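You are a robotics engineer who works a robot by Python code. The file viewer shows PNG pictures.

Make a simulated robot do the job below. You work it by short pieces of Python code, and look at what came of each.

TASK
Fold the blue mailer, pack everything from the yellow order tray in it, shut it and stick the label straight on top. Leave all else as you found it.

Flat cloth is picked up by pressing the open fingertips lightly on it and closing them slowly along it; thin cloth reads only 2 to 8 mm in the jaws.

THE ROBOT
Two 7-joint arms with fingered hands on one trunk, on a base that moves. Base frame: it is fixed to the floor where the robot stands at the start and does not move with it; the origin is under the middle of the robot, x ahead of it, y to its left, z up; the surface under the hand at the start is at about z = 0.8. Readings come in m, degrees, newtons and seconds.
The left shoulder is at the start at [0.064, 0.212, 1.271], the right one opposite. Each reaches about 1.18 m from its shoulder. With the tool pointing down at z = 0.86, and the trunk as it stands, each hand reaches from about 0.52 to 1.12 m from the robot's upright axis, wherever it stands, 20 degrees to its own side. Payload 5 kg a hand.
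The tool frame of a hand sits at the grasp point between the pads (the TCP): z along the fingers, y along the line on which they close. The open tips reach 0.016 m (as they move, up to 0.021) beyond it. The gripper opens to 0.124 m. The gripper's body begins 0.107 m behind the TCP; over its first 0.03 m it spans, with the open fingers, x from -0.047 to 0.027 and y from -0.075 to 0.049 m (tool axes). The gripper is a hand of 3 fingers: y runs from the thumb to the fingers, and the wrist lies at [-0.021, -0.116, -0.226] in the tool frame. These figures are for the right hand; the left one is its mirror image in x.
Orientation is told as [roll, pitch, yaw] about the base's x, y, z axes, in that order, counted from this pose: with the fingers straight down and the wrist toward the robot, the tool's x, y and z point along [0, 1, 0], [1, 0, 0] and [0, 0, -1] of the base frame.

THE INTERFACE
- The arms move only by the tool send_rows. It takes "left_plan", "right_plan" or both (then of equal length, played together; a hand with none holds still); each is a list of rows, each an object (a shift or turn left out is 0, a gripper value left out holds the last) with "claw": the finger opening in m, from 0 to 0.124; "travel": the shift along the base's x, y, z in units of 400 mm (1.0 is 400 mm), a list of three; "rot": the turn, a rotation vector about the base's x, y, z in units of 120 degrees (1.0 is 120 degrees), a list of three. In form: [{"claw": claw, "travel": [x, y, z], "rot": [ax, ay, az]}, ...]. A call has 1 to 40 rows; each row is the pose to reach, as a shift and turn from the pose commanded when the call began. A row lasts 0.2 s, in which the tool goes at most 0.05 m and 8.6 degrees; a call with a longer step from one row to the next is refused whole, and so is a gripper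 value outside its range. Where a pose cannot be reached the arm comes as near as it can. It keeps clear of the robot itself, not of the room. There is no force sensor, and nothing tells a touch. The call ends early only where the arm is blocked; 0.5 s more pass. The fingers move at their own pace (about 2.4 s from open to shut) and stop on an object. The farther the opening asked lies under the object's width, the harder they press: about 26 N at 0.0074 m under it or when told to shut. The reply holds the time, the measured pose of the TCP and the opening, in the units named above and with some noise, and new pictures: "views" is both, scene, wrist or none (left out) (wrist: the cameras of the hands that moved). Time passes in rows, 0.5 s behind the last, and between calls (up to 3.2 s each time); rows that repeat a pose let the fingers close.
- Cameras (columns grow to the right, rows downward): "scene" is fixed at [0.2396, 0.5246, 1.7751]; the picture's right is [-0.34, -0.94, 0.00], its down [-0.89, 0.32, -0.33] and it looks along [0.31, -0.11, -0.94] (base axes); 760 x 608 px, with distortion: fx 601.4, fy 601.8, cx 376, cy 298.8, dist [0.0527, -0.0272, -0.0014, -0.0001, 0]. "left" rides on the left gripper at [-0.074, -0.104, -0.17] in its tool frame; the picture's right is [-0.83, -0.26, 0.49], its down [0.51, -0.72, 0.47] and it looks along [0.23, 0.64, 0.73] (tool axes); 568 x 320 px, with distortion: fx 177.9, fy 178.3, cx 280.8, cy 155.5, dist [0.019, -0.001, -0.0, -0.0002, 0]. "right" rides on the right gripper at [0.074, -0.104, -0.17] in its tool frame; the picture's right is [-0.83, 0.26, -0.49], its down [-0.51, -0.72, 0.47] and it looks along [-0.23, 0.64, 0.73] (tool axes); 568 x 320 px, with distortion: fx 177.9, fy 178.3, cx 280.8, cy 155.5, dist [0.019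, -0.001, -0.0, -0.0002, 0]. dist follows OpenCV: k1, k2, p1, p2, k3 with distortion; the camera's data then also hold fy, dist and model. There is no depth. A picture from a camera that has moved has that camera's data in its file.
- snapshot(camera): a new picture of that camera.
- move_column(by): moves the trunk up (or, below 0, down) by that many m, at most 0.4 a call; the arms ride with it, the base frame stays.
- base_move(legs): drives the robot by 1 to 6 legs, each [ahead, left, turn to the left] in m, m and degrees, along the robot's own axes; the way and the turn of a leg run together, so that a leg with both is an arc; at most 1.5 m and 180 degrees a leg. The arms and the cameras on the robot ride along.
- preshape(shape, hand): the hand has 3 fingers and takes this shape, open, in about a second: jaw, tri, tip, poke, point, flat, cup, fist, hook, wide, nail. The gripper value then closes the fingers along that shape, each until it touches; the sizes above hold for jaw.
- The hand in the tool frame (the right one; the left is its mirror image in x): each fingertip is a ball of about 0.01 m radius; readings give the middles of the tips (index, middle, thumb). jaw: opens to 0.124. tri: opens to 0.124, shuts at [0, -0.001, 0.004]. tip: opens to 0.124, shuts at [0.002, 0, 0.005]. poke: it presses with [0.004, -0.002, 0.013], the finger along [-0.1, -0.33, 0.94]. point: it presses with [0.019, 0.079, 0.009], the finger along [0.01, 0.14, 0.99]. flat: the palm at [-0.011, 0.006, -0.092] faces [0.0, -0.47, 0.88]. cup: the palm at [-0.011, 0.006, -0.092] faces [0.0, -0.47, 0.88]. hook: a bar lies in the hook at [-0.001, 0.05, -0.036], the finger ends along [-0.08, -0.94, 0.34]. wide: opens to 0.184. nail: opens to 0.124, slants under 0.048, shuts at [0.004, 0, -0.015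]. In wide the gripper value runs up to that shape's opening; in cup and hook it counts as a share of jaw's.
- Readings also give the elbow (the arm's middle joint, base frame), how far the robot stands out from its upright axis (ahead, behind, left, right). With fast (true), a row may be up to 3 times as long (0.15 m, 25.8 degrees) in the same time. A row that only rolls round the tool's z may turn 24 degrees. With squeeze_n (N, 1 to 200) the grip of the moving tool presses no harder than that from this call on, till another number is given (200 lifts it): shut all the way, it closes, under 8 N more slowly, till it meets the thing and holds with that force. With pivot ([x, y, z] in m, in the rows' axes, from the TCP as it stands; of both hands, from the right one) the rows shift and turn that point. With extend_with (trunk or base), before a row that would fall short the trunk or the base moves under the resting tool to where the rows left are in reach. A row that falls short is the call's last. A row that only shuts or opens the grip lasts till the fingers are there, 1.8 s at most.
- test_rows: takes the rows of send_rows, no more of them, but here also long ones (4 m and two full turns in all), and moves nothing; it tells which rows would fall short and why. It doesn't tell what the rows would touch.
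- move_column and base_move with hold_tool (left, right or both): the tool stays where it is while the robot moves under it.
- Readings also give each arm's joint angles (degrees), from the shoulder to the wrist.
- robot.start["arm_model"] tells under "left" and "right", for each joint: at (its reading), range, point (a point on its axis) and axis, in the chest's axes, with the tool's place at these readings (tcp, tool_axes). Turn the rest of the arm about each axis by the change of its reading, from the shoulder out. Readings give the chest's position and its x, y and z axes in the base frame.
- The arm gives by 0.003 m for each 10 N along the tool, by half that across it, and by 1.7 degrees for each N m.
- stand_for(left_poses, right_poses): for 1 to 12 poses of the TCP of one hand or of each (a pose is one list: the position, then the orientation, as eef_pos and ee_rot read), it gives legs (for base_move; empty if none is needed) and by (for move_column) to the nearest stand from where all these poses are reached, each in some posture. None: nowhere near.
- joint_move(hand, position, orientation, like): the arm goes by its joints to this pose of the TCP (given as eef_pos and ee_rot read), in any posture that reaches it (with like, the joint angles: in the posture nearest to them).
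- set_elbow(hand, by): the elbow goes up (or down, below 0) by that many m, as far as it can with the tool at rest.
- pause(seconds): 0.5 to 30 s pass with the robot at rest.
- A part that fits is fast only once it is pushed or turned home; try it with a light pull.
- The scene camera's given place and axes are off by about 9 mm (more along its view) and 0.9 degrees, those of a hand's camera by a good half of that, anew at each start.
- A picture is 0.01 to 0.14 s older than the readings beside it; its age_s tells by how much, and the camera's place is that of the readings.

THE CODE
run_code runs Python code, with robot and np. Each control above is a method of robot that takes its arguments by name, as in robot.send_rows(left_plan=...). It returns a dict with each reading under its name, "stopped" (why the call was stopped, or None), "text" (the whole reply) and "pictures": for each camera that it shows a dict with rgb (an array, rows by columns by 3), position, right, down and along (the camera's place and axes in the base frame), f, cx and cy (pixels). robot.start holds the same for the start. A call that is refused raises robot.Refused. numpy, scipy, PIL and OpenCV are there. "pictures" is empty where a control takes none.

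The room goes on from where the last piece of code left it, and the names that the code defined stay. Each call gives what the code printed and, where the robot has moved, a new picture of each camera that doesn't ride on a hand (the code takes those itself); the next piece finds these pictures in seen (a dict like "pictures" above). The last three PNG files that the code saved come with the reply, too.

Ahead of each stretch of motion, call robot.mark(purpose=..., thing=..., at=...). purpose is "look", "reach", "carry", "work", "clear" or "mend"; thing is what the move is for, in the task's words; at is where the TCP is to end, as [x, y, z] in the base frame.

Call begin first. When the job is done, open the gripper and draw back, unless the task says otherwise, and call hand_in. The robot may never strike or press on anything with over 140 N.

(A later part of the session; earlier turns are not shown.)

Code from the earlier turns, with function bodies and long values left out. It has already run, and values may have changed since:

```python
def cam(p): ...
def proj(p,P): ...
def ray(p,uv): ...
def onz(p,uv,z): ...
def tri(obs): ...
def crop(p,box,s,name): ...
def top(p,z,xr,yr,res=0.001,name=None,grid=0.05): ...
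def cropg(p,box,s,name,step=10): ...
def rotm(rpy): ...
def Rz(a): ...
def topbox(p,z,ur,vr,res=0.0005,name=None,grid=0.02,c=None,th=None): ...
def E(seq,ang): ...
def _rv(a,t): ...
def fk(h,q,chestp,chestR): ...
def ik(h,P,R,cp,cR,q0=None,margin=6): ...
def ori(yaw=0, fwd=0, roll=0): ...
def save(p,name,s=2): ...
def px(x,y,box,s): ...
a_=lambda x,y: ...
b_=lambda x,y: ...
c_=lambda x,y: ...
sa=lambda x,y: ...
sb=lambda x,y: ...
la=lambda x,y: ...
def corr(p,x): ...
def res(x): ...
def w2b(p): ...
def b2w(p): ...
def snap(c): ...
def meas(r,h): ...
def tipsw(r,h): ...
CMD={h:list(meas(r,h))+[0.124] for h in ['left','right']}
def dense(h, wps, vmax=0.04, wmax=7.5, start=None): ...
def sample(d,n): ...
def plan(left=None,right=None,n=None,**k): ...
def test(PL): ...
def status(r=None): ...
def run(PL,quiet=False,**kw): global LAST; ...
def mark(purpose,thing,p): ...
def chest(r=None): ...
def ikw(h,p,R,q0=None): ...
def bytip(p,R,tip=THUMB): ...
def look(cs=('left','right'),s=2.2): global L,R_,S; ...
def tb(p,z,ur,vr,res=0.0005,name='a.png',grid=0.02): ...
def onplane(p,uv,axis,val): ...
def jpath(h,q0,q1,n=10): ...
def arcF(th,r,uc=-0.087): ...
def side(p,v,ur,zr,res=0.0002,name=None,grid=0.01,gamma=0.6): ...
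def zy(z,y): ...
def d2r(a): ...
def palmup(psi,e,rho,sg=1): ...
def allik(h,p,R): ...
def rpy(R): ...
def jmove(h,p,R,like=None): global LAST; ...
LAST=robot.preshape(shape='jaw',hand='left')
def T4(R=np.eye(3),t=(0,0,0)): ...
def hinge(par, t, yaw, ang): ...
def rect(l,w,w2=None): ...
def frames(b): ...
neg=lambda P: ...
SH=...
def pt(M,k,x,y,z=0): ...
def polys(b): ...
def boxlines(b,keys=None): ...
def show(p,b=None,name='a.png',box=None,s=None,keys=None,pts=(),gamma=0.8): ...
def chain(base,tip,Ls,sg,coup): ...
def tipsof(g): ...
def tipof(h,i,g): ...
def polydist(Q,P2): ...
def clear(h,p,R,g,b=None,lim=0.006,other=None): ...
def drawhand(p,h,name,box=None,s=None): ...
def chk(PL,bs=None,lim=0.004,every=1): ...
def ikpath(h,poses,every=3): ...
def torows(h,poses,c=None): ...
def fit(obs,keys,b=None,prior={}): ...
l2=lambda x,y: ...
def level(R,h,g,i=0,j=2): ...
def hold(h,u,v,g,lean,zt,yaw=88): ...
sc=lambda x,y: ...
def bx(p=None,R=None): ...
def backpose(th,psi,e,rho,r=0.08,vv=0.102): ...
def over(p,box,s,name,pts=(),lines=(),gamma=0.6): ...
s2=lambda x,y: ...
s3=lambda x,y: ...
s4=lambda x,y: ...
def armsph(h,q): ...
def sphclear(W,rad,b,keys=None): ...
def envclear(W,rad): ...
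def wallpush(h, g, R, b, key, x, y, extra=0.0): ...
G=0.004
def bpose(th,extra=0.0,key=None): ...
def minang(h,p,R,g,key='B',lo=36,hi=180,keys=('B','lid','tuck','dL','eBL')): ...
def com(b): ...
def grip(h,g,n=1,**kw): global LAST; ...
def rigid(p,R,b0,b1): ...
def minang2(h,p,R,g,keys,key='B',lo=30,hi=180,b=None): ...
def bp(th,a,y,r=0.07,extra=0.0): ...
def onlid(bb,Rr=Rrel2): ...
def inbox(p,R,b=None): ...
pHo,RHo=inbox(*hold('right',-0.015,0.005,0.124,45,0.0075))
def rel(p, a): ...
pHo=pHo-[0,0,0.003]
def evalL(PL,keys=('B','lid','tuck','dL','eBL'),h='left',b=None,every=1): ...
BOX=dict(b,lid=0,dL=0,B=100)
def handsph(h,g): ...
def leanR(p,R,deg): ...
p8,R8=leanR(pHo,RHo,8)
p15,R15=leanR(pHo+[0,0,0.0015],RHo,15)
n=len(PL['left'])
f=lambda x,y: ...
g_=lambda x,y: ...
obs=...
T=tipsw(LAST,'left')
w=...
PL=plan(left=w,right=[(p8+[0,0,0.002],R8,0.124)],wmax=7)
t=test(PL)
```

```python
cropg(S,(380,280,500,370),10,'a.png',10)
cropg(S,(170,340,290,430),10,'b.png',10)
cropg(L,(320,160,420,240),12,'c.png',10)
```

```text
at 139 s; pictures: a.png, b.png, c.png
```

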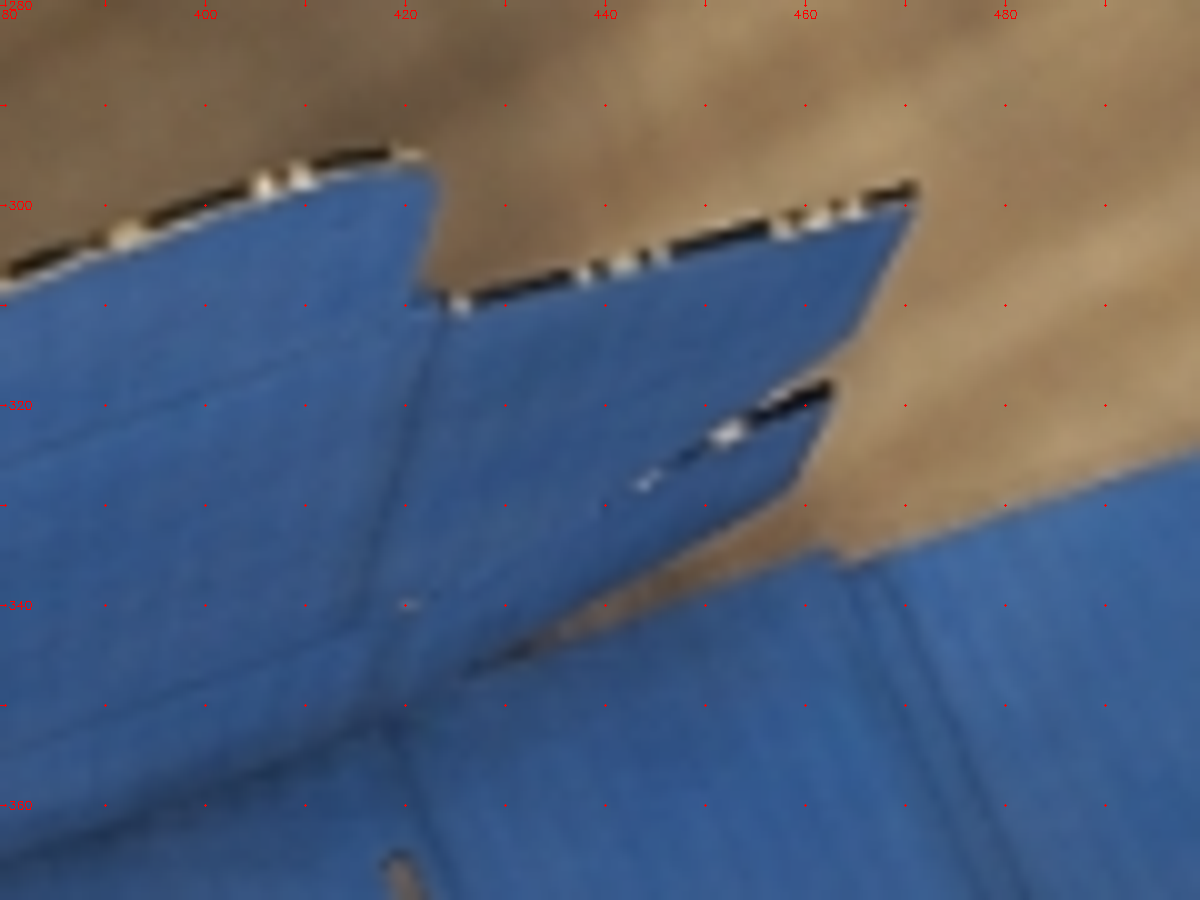

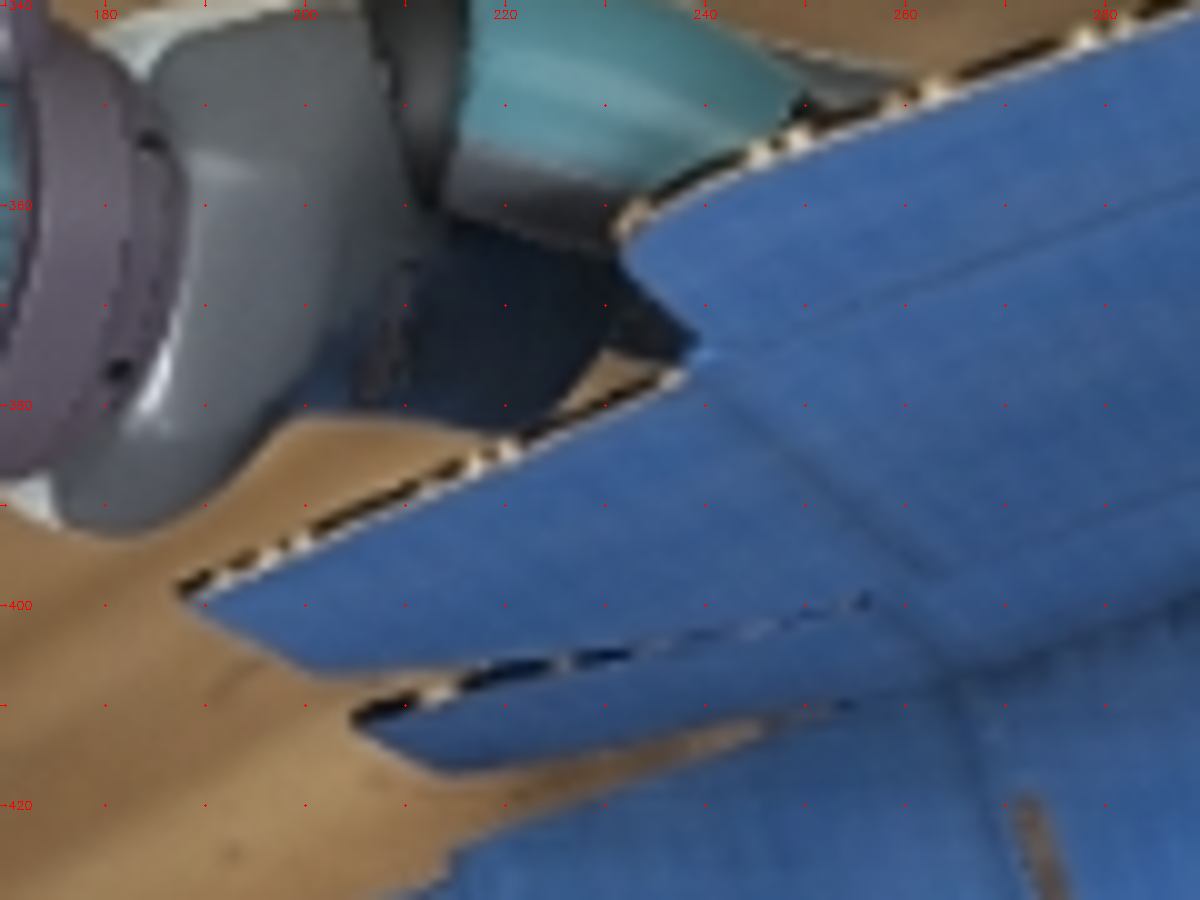

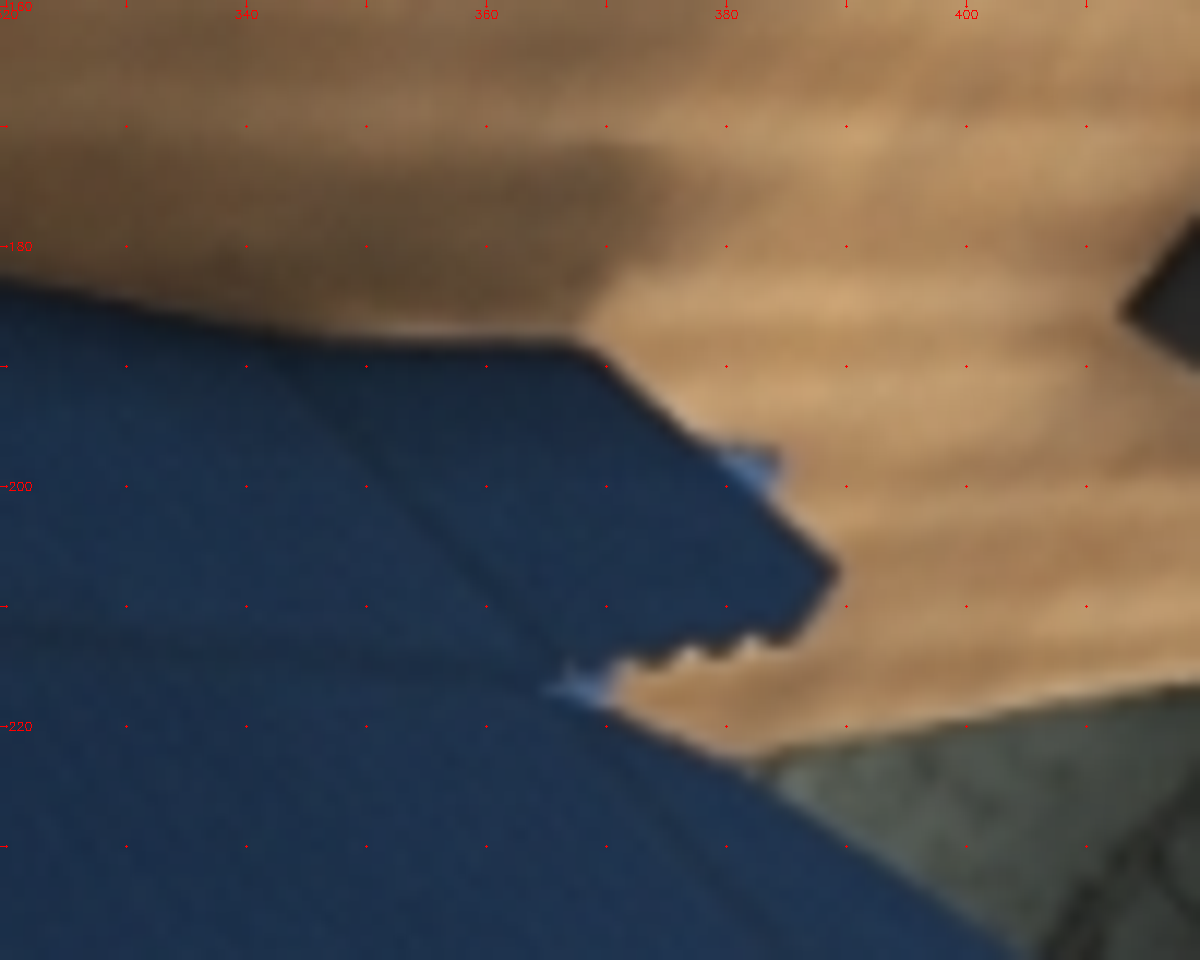

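```python
fa=lambda x,y:px(x,y,(380,280),10); fb=lambda x,y:px(x,y,(170,340),10); fc=lambda x,y:px(x,y,(320,160),12)
obs=[(S,('eBR',0.083,0.004),fa(792,490)),(S,('eBR',0.083,0.062),fa(832,388)),(S,('dR',0.071,0.137),fa(917,190)),(S,('base',0.087,-0.132),fa(390,715)),(S,('lid',0.169,-0.122),fa(435,298)),
(S,('eBL',0.083,-0.004),fb(450,773)),(S,('eBL',0.083,-0.062),fb(350,716)),(S,('dL',0.071,-0.137),fb(176,592)),(S,('base',0.087,0.132),fb(955,680)),(S,('lid',0.169,0.122),fb(700,355)),
(L,('eBR',0.083,0.004),fc(585,345)),(L,('eBR',0.083,0.062),fc(840,570)),(S,('iR',0.078,0.081),f(943,593)),(S,('iR',0.078,-0.081),f(1018,761)),(S,('iL',0.078,0.081),f(346,1019))]
b=fit(obs,['u','v','yaw','B','lid','eBR','eBL','dL','dR'],dict(BOX,B=92,lid=-3,eBR=-10,eBL=-10))
T=tipsw(LAST,'left'); M=frames(b); print(((T-M['B'][:3,3])@M['B'][:3,:3]).round(4).tolist())
```

```text
{'u': -0.1223, 'v': -0.0113, 'yaw': -13.9, 'B': 90.3, 'lid': 1.2, 'eBR': -8.8, 'eBL': -8.3, 'dL': -0.6, 'dR': -0.6} res [0.5 0.4 0.4 1.8 0.9 0.2 0.2 2.3 0.8 0.7 0.5 1.3 2.3 0.8 2. ]
[[0.0751, 0.059, -0.0313], [0.071, 0.0712, -0.0112], [0.097, 0.0619, -0.0171]]
at 139 s; pictures: none, as the robot has not moved
```

```python
BOX=dict(b,lid=0,dL=0,dR=0,eBL=-8.5,eBR=-8.5)
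def push(h,g,Rrel,b,key,x,y,extra=0.0):
    R=E('z',b['yaw'])@Rrel; return wallpush(h,g,R,b,key,x,y,extra),R
b50=dict(BOX,B=50)
w=[(*bp(82,(-18,14,8),0.105,r=0.066),G,0.016),(*push('left',G,palmup(-6,22,0),dict(BOX,B=62),'eBL',0.03,-0.058),G,0.02),(*push('left',G,palmup(-4,26,0),b50,'eBL',0.06,-0.05),G,0.02)]
PL=plan(left=w)
for th in (50,58,66):
    print(th); evalL(PL,keys=('B','lid','dL','eBL','oL','iL'),b=dict(BOX,B=th),every=2)
```

```text
50
0 [0.007 0.039 0.083] 0.004 {'B': -12, 'lid': -12, 'dL': -17, 'eBL': -13, 'oL': 43, 'iL': 80} env 31 arm 140 152 [ 88  35 -72  72 110 -82  75] 0.0
2 [0.025 0.064 0.077] 0.004 {'B': -11, 'lid': -11, 'dL': -8, 'eBL': -12, 'oL': 41, 'iL': 63} env 27 arm 164 140 [ 87  38 -72  72 108 -80  83] 0.0
4 [0.045 0.092 0.064] 0.004 {'B': 0, 'lid': 2, 'dL': -5, 'eBL': -13, 'oL': 39, 'iL': 48} env 19 arm 176 153 [ 89  39 -74  72 105 -79  92] 0.0
6 [0.055 0.12  0.043] 0.004 {'B': 21, 'lid': 29, 'dL': 5, 'eBL': -9, 'oL': 30, 'iL': 33} env 2 arm 184 149 [ 89  40 -75  72 102 -78  96] 0.0
8 [0.056 0.146 0.016] 0.004 {'B': 49, 'lid': 62, 'dL': 38, 'eBL': -12, 'oL': 21, 'iL': 25} env -12 arm 178 128 [ 87  41 -75  71  99 -77  95] 0.0
58
0 [0.007 0.039 0.083] 0.004 {'B': -11, 'lid': -11, 'dL': -17, 'eBL': -8, 'oL': 43, 'iL': 80} env 31 arm 115 152 [ 88  35 -72  72 110 -82  75] 0.0
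2 [0.025 0.064 0.077] 0.004 {'B': -11, 'lid': -5, 'dL': 0, 'eBL': -10, 'oL': 41, 'iL': 63} env 27 arm 144 140 [ 87  38 -72  72 108 -80  83] 0.0
4 [0.045 0.092 0.064] 0.004 {'B': -1, 'lid': 0, 'dL': -13, 'eBL': -9, 'oL': 39, 'iL': 48} env 19 arm 155 153 [ 89  39 -74  72 105 -79  92] 0.0
6 [0.055 0.12  0.043] 0.004 {'B': 25, 'lid': 32, 'dL': 5, 'eBL': -2, 'oL': 30, 'iL': 33} env 2 arm 164 149 [ 89  40 -75  72 102 -78  96] 0.0
8 [0.056 0.146 0.016] 0.004 {'B': 52, 'lid': 65, 'dL': 40, 'eBL': -8, 'oL': 21, 'iL': 25} env -12 arm 173 128 [ 87  41 -75  71  99 -77  95] 0.0
66
0 [0.007 0.039 0.083] 0.004 {'B': -10, 'lid': -7, 'dL': -22, 'eBL': 0, 'oL': 43, 'iL': 80} env 31 arm 92 152 [ 88  35 -72  72 110 -82  75] 0.0
2 [0.025 0.064 0.077] 0.004 {'B': -11, 'lid': -10, 'dL': -19, 'eBL': -3, 'oL': 41, 'iL': 63} env 27 arm 124 140 [ 87  38 -72  72 108 -80  83] 0.0
4 [0.045 0.092 0.064] 0.004 {'B': 7, 'lid': 8, 'dL': -15, 'eBL': -1, 'oL': 39, 'iL': 48} env 19 arm 135 153 [ 89  39 -74  72 105 -79  92] 0.0
6 [0.055 0.12  0.043] 0.004 {'B': 31, 'lid': 38, 'dL': 13, 'eBL': 5, 'oL': 30, 'iL': 33} env 2 arm 144 149 [ 89  40 -75  72 102 -78  96] 0.0
8 [0.056 0.146 0.016] 0.004 {'B': 55, 'lid': 69, 'dL': 45, 'eBL': 0, 'oL': 21, 'iL': 25} env -12 arm 157 128 [ 87  41 -75  71  99 -77  95] 0.0
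at 139 s; pictures: none, as the robot has not moved
```

```python
def touch(h,g,R,b,key,x,y,extra=0.0,keys=None,side=-1,tip=None,verbose=False):
    # hand at orientation R, TCP (or a tip) over (x,y) of the panel, moved along its normal till it just touches
    M=frames(b); n=side*M[key][:3,2]; C,rad,nm=handsph(h,g); D=C@R.T
    p0=pt(M,key,x,y)-(R@tipof(h,tip,g) if tip is not None else 0)
    keys=keys or (key,)
    for s in np.arange(0.08,-0.03,-0.0005):
        d=np.min([polydist((D+p0+n*s-M[k][:3,3])@M[k][:3,:3],SH[k])-rad-0.001 for k in keys],axis=0)
        if d.min()<=0: break
    i=d.argmin(); q=(D[i]+p0+n*s-M[key][:3,3])@M[key][:3,:3]
    if verbose: print('   touch',nm[i],'z_tool',round(C[i,2],3),'at',q[:2].round(3))
    return p0+n*(s-extra)
def Rb(Rrel,b=None): return E('z',(BOX if b is None else b)['yaw'])@Rrel
def pb(u,v,z,b=None): return inbox((u,v,z),np.eye(3),b)[0]
w=[(pb(0.125,0.095,0.078),Rb(palmup(-18,8,5)),G,0.016),(pb(0.158,0.145,0.066),Rb(palmup(-10,8,0)),G,0.022),(pb(0.175,0.195,0.06),Rb(palmup(-4,10,0)),G,0.025)]
print('now',((CMD['left'][0]-pb(0,0,0))@E('z',BOX['yaw'])).round(3))
PL=plan(left=w); q=LAST['left_joint angles']
for i,(p,R,g) in enumerate(PL['left']):
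    o=ikw('left',p,R,q); q=o[0]; C,rad,nm=handsph('left',g); W=C@R.T+p
    print(i,p.round(3),{k:minang2('left',p,R,g,(k,),lo=40,hi=100) for k in ['B','lid','dL','eBL']},'env',round(envclear(W,rad).min()*1000),o[0],o[1])
test(PL)
```

```text
now [0.109 0.066 0.086]
0 [0.008 0.037 0.082] {'B': 86, 'lid': 82, 'dL': 79, 'eBL': 65} env 28 [ 87.  34. -72.  70. 112. -83.  75.] 0.0
1 [0.018 0.047 0.079] {'B': 81, 'lid': 77, 'dL': 76, 'eBL': 67} env 25 [ 86.  35. -71.  68. 113. -84.  79.] 0.0
2 [0.03  0.058 0.076] {'B': 74, 'lid': 72, 'dL': 73, 'eBL': 64} env 21 [ 86.  35. -70.  66. 113. -84.  81.] 0.0
3 [0.044 0.071 0.072] {'B': 65, 'lid': 65, 'dL': 69, 'eBL': 61} env 18 [ 86.  34. -69.  63. 113. -85.  82.] 0.0
4 [0.058 0.084 0.068] {'B': 55, 'lid': 55, 'dL': 64, 'eBL': 57} env 15 [ 86.  34. -69.  61. 113. -85.  83.] 0.0
5 [0.071 0.099 0.065] {'B': 40, 'lid': 40, 'dL': 58, 'eBL': 52} env 12 [ 86.  34. -68.  58. 112. -86.  84.] 0.0
6 [0.083 0.118 0.062] {'B': 40, 'lid': 40, 'dL': 50, 'eBL': 49} env 10 [ 86.  34. -67.  57. 111. -85.  84.] 0.0
7 [0.094 0.136 0.06 ] {'B': 40, 'lid': 40, 'dL': 40, 'eBL': 40} env 8 [ 86.  35. -66.  55. 110. -85.  84.] 0.0
every row is in reach
left fingertips at the last pose, as now bent (base frame): [[0.55, 0.701, 0.847], [0.526, 0.703, 0.847], [0.541, 0.698, 0.872]]
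at 141 s; pictures: scene
```

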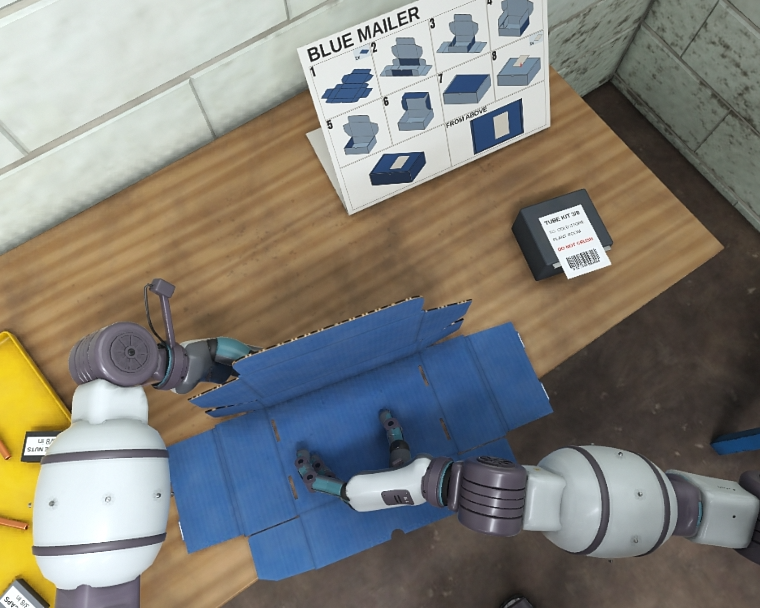

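```python
w[-1]=(pb(0.17,0.19,0.061),Rb(palmup(-4,10,0)),G,0.025)
PL=plan(left=w)
mark('reach','blue mailer back left ear',PL['left'][-1][0])
r=run(PL); look(())
bb=dict(BOX,B=60); show(S,bb,'a.png'); show(L,bb,'b.png')
```

```text
["left joints allow a turn about the tool's z of: [140.0, -40.0]"]
t 143.3 stopped None
left pos [0.0892 0.1329 0.0599] err mm [ 0.8  0.7 -1.1] rot err [0.1 0.  0.2] w 0.0042 q [79.8, 32.5, -52.3, 57.1, 99.9, -89.8, 86.9] elbow [-0.3   0.42  0.25]
   tips [[0.0967, 0.1276, 0.0479], [0.0742, 0.1353, 0.0478], [0.087, 0.1268, 0.0724]]
right pos [-0.1266  0.0128  0.0176] err mm [-1.2  1.6  5.3] rot err [-0.2 -0.2 -0.1] w 0.1109 q [33.2, 27.3, -43.2, 125.0, 10.6, -48.3, -45.5] elbow [-0.56 -0.43  0.05]
   tips [[-0.1225, 0.0775, 0.0099], [-0.1081, 0.0825, 0.0309], [-0.1294, -0.0538, 0.0136]]
at 143 s; pictures: scene, a.png, b.png
```

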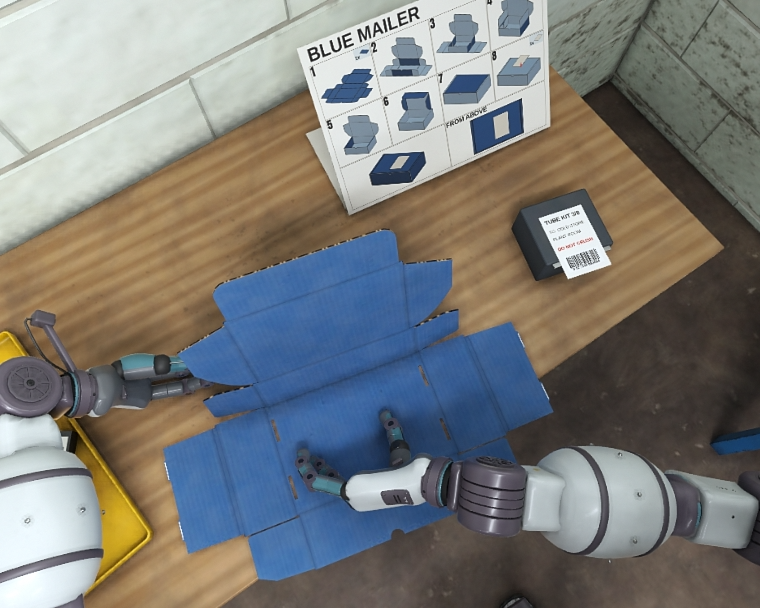

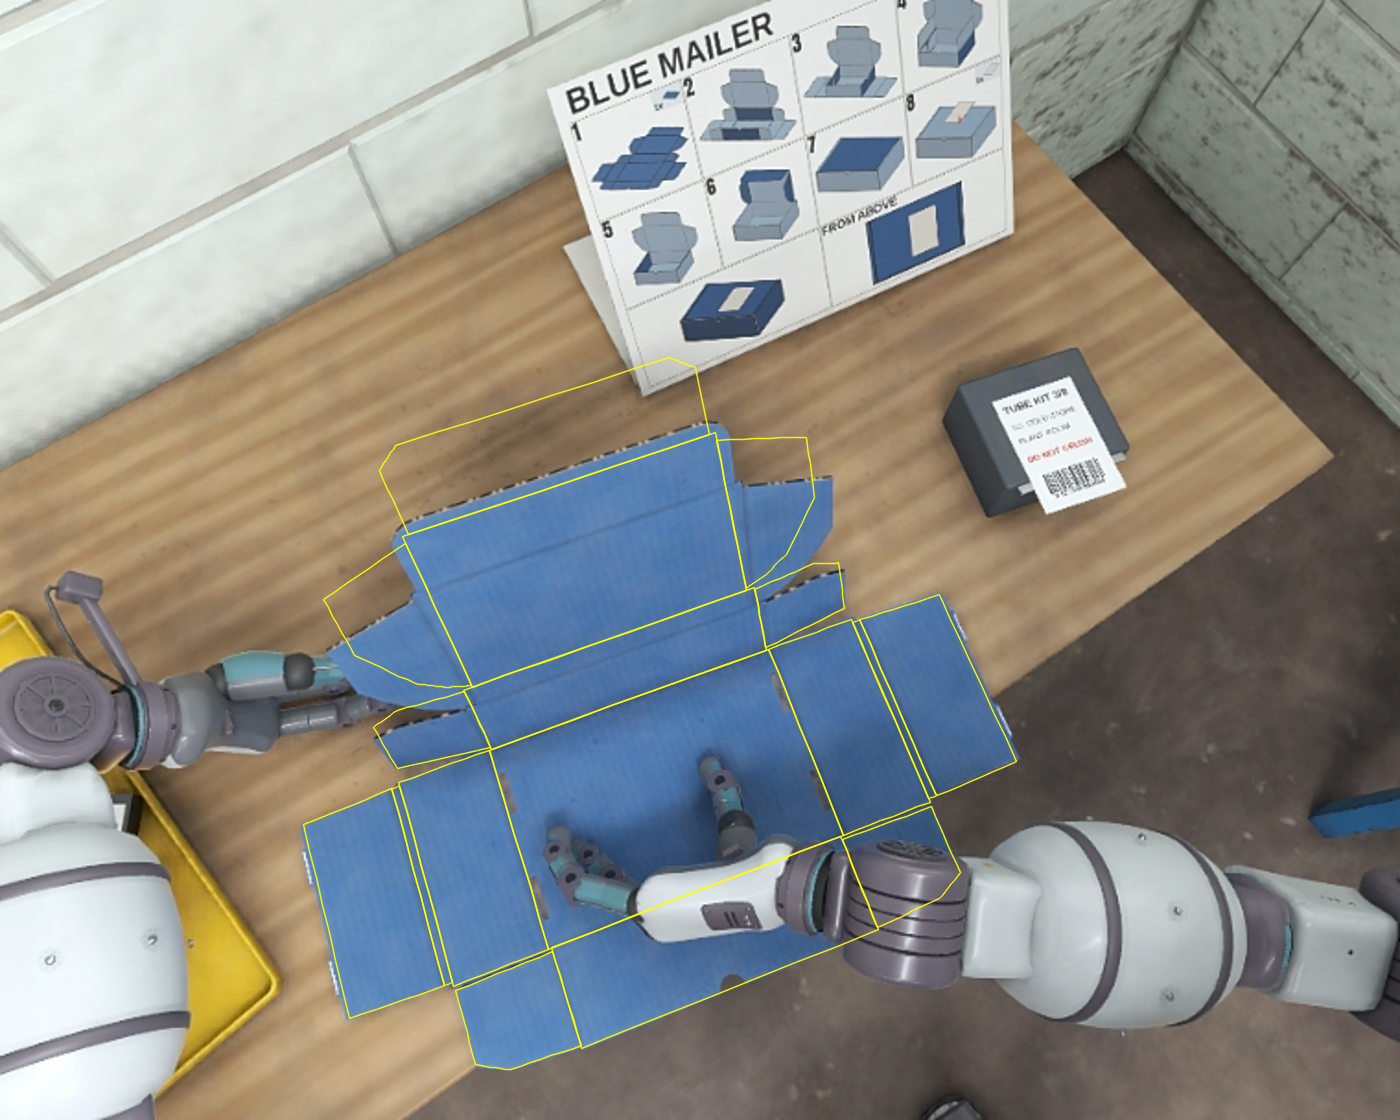

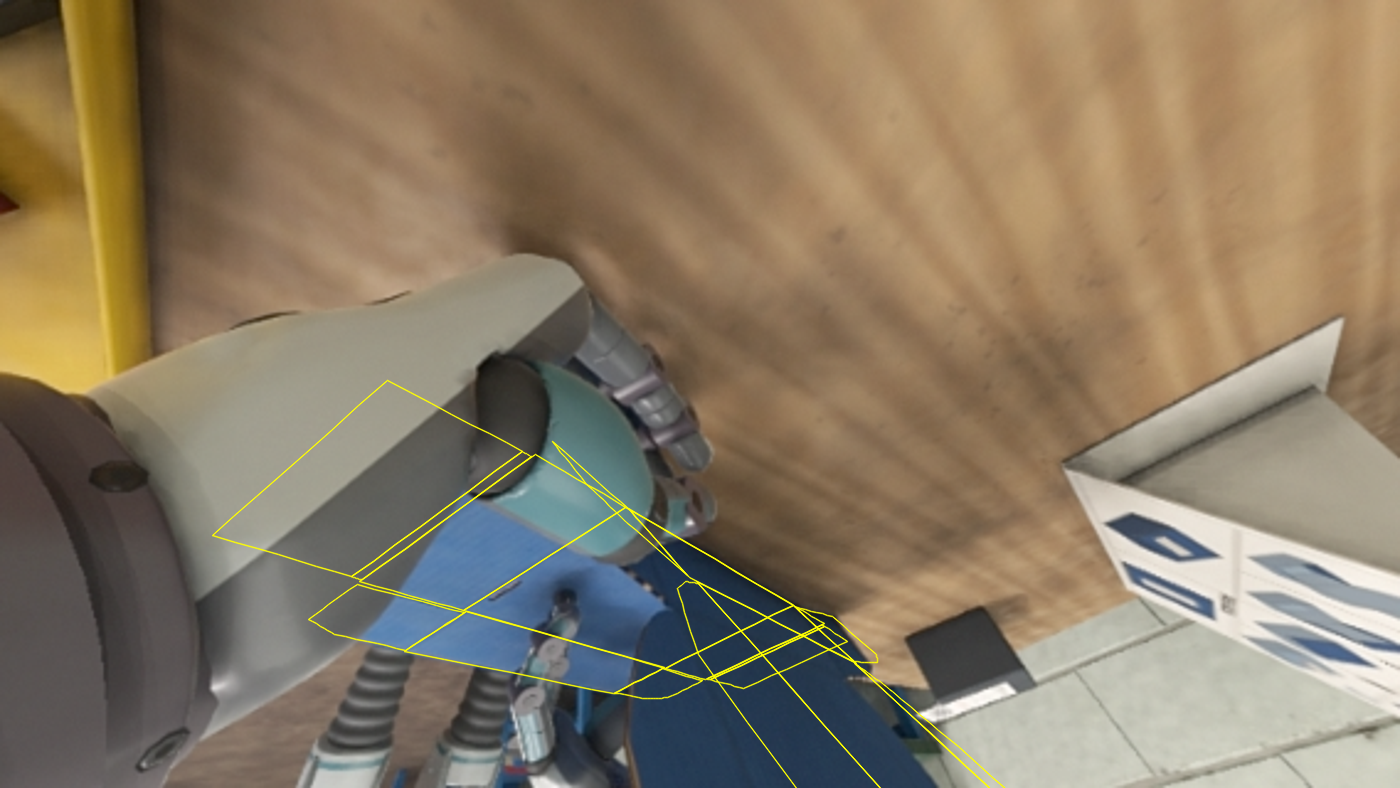

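```python
obs=[(S,('dR',0.071,0.137),f(832,478)),(S,('dL',0.071,-0.137),f(327,652)),(S,('lid',0.169,-0.122),f(739,483)),(S,('lid',0.169,0.122),f(412,595)),(S,('eBR',0.083,0.062),f(843,571)),(S,('eBL',0.083,-0.062),f(375,738)),(S,('eBL',0.083,-0.004),f(396,768)),(S,('eBR',0.083,0.004),f(843,609))]
b=fit(obs,['B','lid','eBL','eBR'],dict(BOX,B=74)); show(S,b,'a.png',(150,200,570,500)); show(L,b,'b.png')
```

```text
{'B': 71.7, 'lid': 2.7, 'eBL': -8.4, 'eBR': -8.7} res [0.3 2.1 1.7 1.5 0.8 0.4 0.4 1.2]
at 143 s; pictures: a.png, b.png
```

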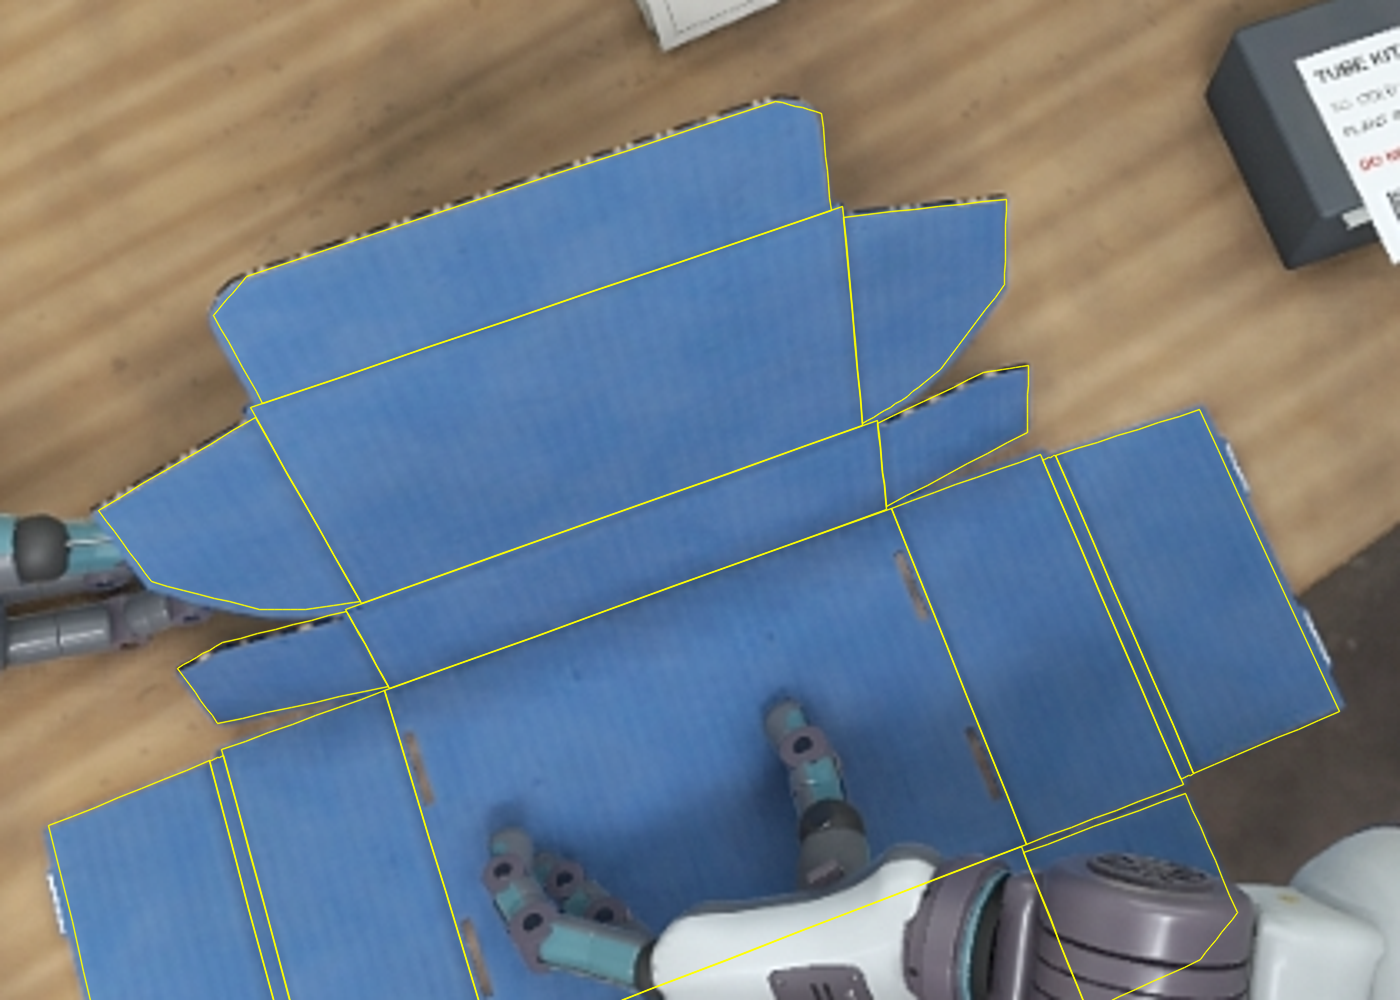

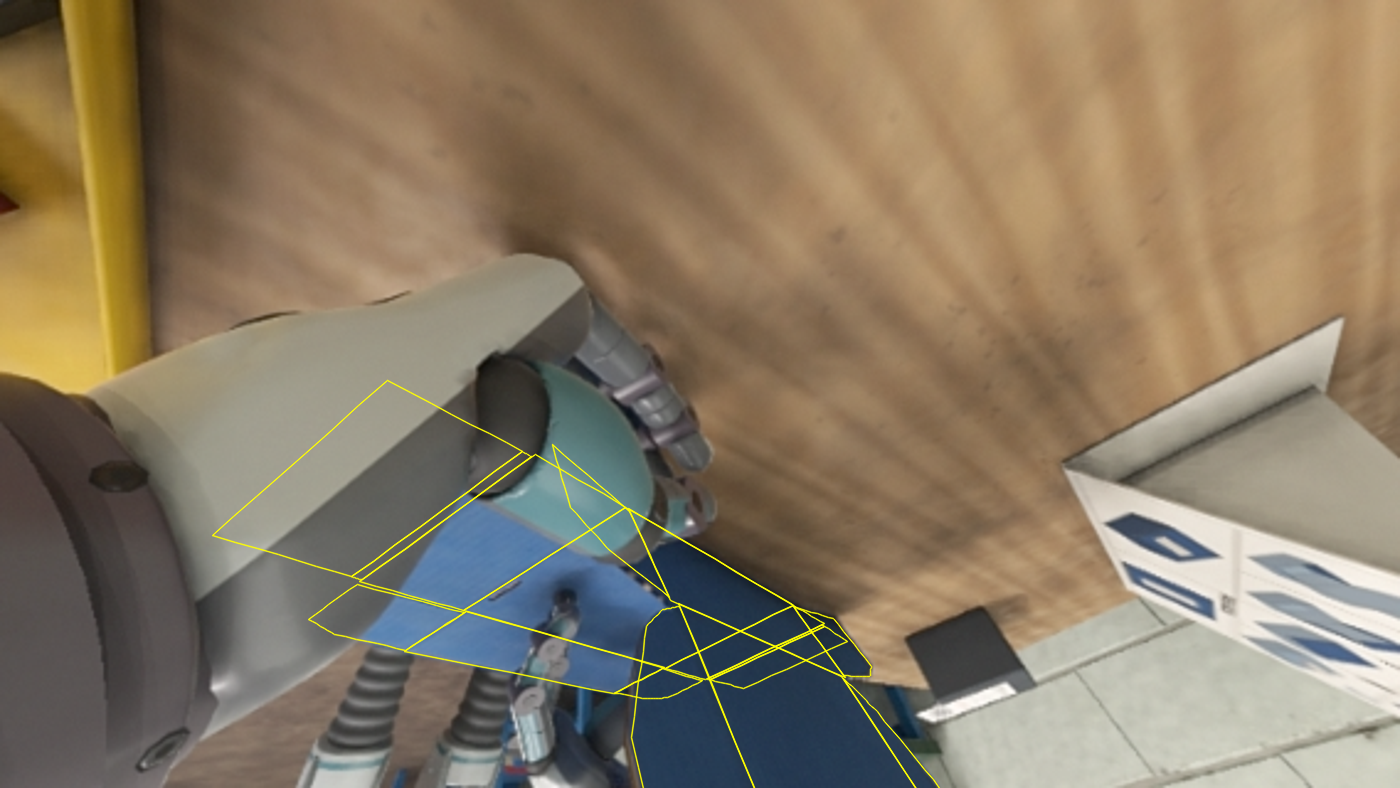

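```python
BOX=dict(b,lid=1,B=72.5)
def earpose(h,key,al,Rrel,x=0.06,r=0.045,b=None,extra=0.0,g=G,verbose=True):
    bb=dict(BOX if b is None else b,**{key:al}); R=Rb(Rrel,bb); sg=-1 if key in('eBL','eFR') else 1
    return touch(h,g,R,bb,key,x,sg*r,extra,verbose=verbose),R,bb
def report(h,p,R,g,bb,q=None,lim=0.012):
    o=ikw(h,p,R,q); h2='left' if h=='right' else 'right'; A,ra=armsph(h,o[0])
    print(p.round(3),clear(h,p,R,g,bb,lim,CMD[h2]),'arm',round(sphclear(A,ra,bb).min()*1000),round(envclear(A,ra).min()*1000),o[0].astype(int),o[1]); return o[0]
q=None; EP=[]
for al,a in [(0,(-4,16,-5)),(25,(-4,22,-5)),(50,(-2,26,-3)),(78,(4,28,0)),(104,(14,30,0)),(130,(26,30,0))]:
    p,R,bb=earpose('left','eBL',al,palmup(*a),x=0.058,r=0.045); print(al,end=' '); q=report('left',p,R,G,bb,q); EP.append((p,R,G,0.016))
```

```text
touch middle z_tool 0.005 at [ 0.057 -0.029]
0 [0.042 0.141 0.037] {'eBL': ('middle', 0), 'oL': ('middle', 7), 'sL': ('middle', 9), 'iL': ('middle', 8), 'table': ('middle', -9)} arm 163 127 [ 86  41 -72  68 108 -81  94] 0.0
   touch middle z_tool 0.005 at [ 0.064 -0.029]
25 [0.017 0.151 0.045] {'eBL': ('middle', 0), 'oL': ('middle', 8), 'sL': ('middle', 6), 'iL': ('middle', 2), 'table': ('middle', 4)} arm 177 149 [ 88  46 -76  77 105 -79 101] 0.0
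   touch thumb z_tool 0.003 at [ 0.053 -0.055]
50 [-0.011  0.148  0.054] {'eBL': ('thumb', 0)} arm 186 163 [ 88  50 -77  87 101 -75 108] 0.0
   touch thumb z_tool 0.003 at [ 0.057 -0.055]
78 [-0.034  0.133  0.06 ] {'eBL': ('thumb', 0)} arm 200 172 [ 86  53 -75  96  95 -71 117] 0.0
   touch thumb z_tool 0.003 at [ 0.059 -0.055]
104 [-0.049  0.11   0.062] {'eBL': ('thumb', 0)} arm 209 171 [ 83  54 -73 104  86 -69 135] 0.0
   touch thumb z_tool 0.003 at [ 0.061 -0.056]
130 [-0.052  0.082  0.061] {'eBL': ('thumb', 0), 'hand': ('middle', 'middle', 19)} arm 196 149 [ 69  49 -56 109  73 -76 151] 0.0
at 143 s; pictures: none, as the robot has not moved
```

```python
q=None; EP=[]
for al,a,r_ in [(0,(-4,22,-8),0.06),(25,(-4,26,-8),0.056),(50,(-2,28,-5),0.05),(78,(4,30,0),0.045),(106,(14,32,0),0.042),(135,(26,34,0),0.04)]:
    p,R,bb=earpose('left','eBL',al,palmup(*a),x=0.058,r=r_); print(al,end=' '); q=report('left',p,R,G,bb,q); EP.append((p,R,G,0.018))
PL=plan(left=EP); evalL(PL,keys=('dL','oL','iL'),every=2)
t=test(PL)
if 'every row is in reach' in t['text']:
    mark('work','blue mailer back left ear',PL['left'][-1][0])
    r=run(PL); look(())
    show(S,bb,'a.png',(100,200,570,608)); show(L,bb,'b.png')
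```

```text
touch middle z_tool 0.005 at [ 0.058 -0.045]
0 [0.047 0.14  0.051] {'eBL': ('middle', 0), 'table': ('middle', 11)} arm 148 154 [ 91  41 -78  70 107 -82 101] 0.0
   touch middle z_tool 0.005 at [ 0.065 -0.041]
25 [0.021 0.151 0.056] {'eBL': ('middle', 0)} arm 158 163 [ 92  45 -81  78 104 -80 106] 0.0
   touch thumb z_tool 0.003 at [ 0.053 -0.06 ]
50 [-0.01   0.148  0.058] {'eBL': ('thumb', 0)} arm 174 174 [ 91  49 -80  87 100 -77 111] 0.0
   touch thumb z_tool 0.003 at [ 0.056 -0.055]
78 [-0.034  0.134  0.06 ] {'eBL': ('thumb', 0)} arm 197 172 [ 87  53 -77  97  93 -72 119] 0.0
   touch thumb z_tool 0.003 at [ 0.059 -0.052]
106 [-0.05   0.108  0.06 ] {'eBL': ('thumb', 0)} arm 203 180 [ 84  53 -73 105  85 -71 137] 0.0
   touch thumb z_tool 0.003 at [ 0.061 -0.05 ]
135 [-0.053  0.077  0.056] {'eBL': ('thumb', 0), 'hand': ('middle', 'middle', 16)} arm 194 149 [ 71  48 -59 109  71 -79 154] 0.0
0 [0.072 0.135 0.057] 0.004 {'dL': 39, 'oL': 42, 'iL': 43} env 10 arm 154 130 [ 87  38 -71  63 109 -83  92] 0.0
2 [0.039 0.143 0.052] 0.004 {'dL': 23, 'oL': 18, 'iL': 16} env 14 arm 145 154 [ 91  42 -79  73 106 -81 103] 0.0
4 [0.005 0.149 0.057] 0.004 {'dL': 28, 'oL': 22, 'iL': 19} env 21 arm 166 177 [ 92  47 -80  83 102 -78 108] 0.0
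6 [-0.027  0.138  0.059] 0.004 {'dL': 46, 'oL': 22, 'iL': 22} env 24 arm 191 170 [ 88  52 -78  94  95 -73 116] 0.0
8 [-0.048  0.111  0.06 ] 0.004 {'dL': 54, 'oL': 24, 'iL': 38} env 26 arm 201 173 [ 84  53 -74 104  86 -70 134] 0.0
10 [-0.053  0.077  0.056] 0.004 {'dL': 52, 'oL': 22, 'iL': 63} env 24 arm 194 149 [ 71  48 -59 109  71 -79 154] 0.0
every row is in reach
left fingertips at the last pose, as now bent (base frame): [[0.42, 0.619, 0.843], [0.398, 0.608, 0.844], [0.417, 0.603, 0.864]]
["left joints allow a turn about the tool's z of: [360.0, -30.0]"]
t 148.1 stopped None
left pos [-0.0541  0.0771  0.0557] err mm [-1.5 -0.1 -0. ] rot err [ 0.  -0.1  0.1] w 0.0042 q [71.9, 48.1, -59.8, 109.4, 71.3, -78.0, 154.5] elbow [-0.39  0.52  0.25]
   tips [[-0.0459, 0.0812, 0.0437], [-0.0694, 0.076, 0.0425], [-0.0534, 0.0653, 0.0646]]
right pos [-0.1258  0.014   0.0182] err mm [-0.4  2.8  5.9] rot err [ 0.1 -0.5 -0. ] w 0.1089 q [33.1, 27.4, -43.2, 124.8, 10.8, -47.9, -45.4] elbow [-0.57 -0.43  0.05]
   tips [[-0.1214, 0.0761, 0.0119], [-0.1075, 0.0836, 0.0319], [-0.1297, -0.0541, 0.0127]]
at 148 s; pictures: scene, a.png, b.png
```

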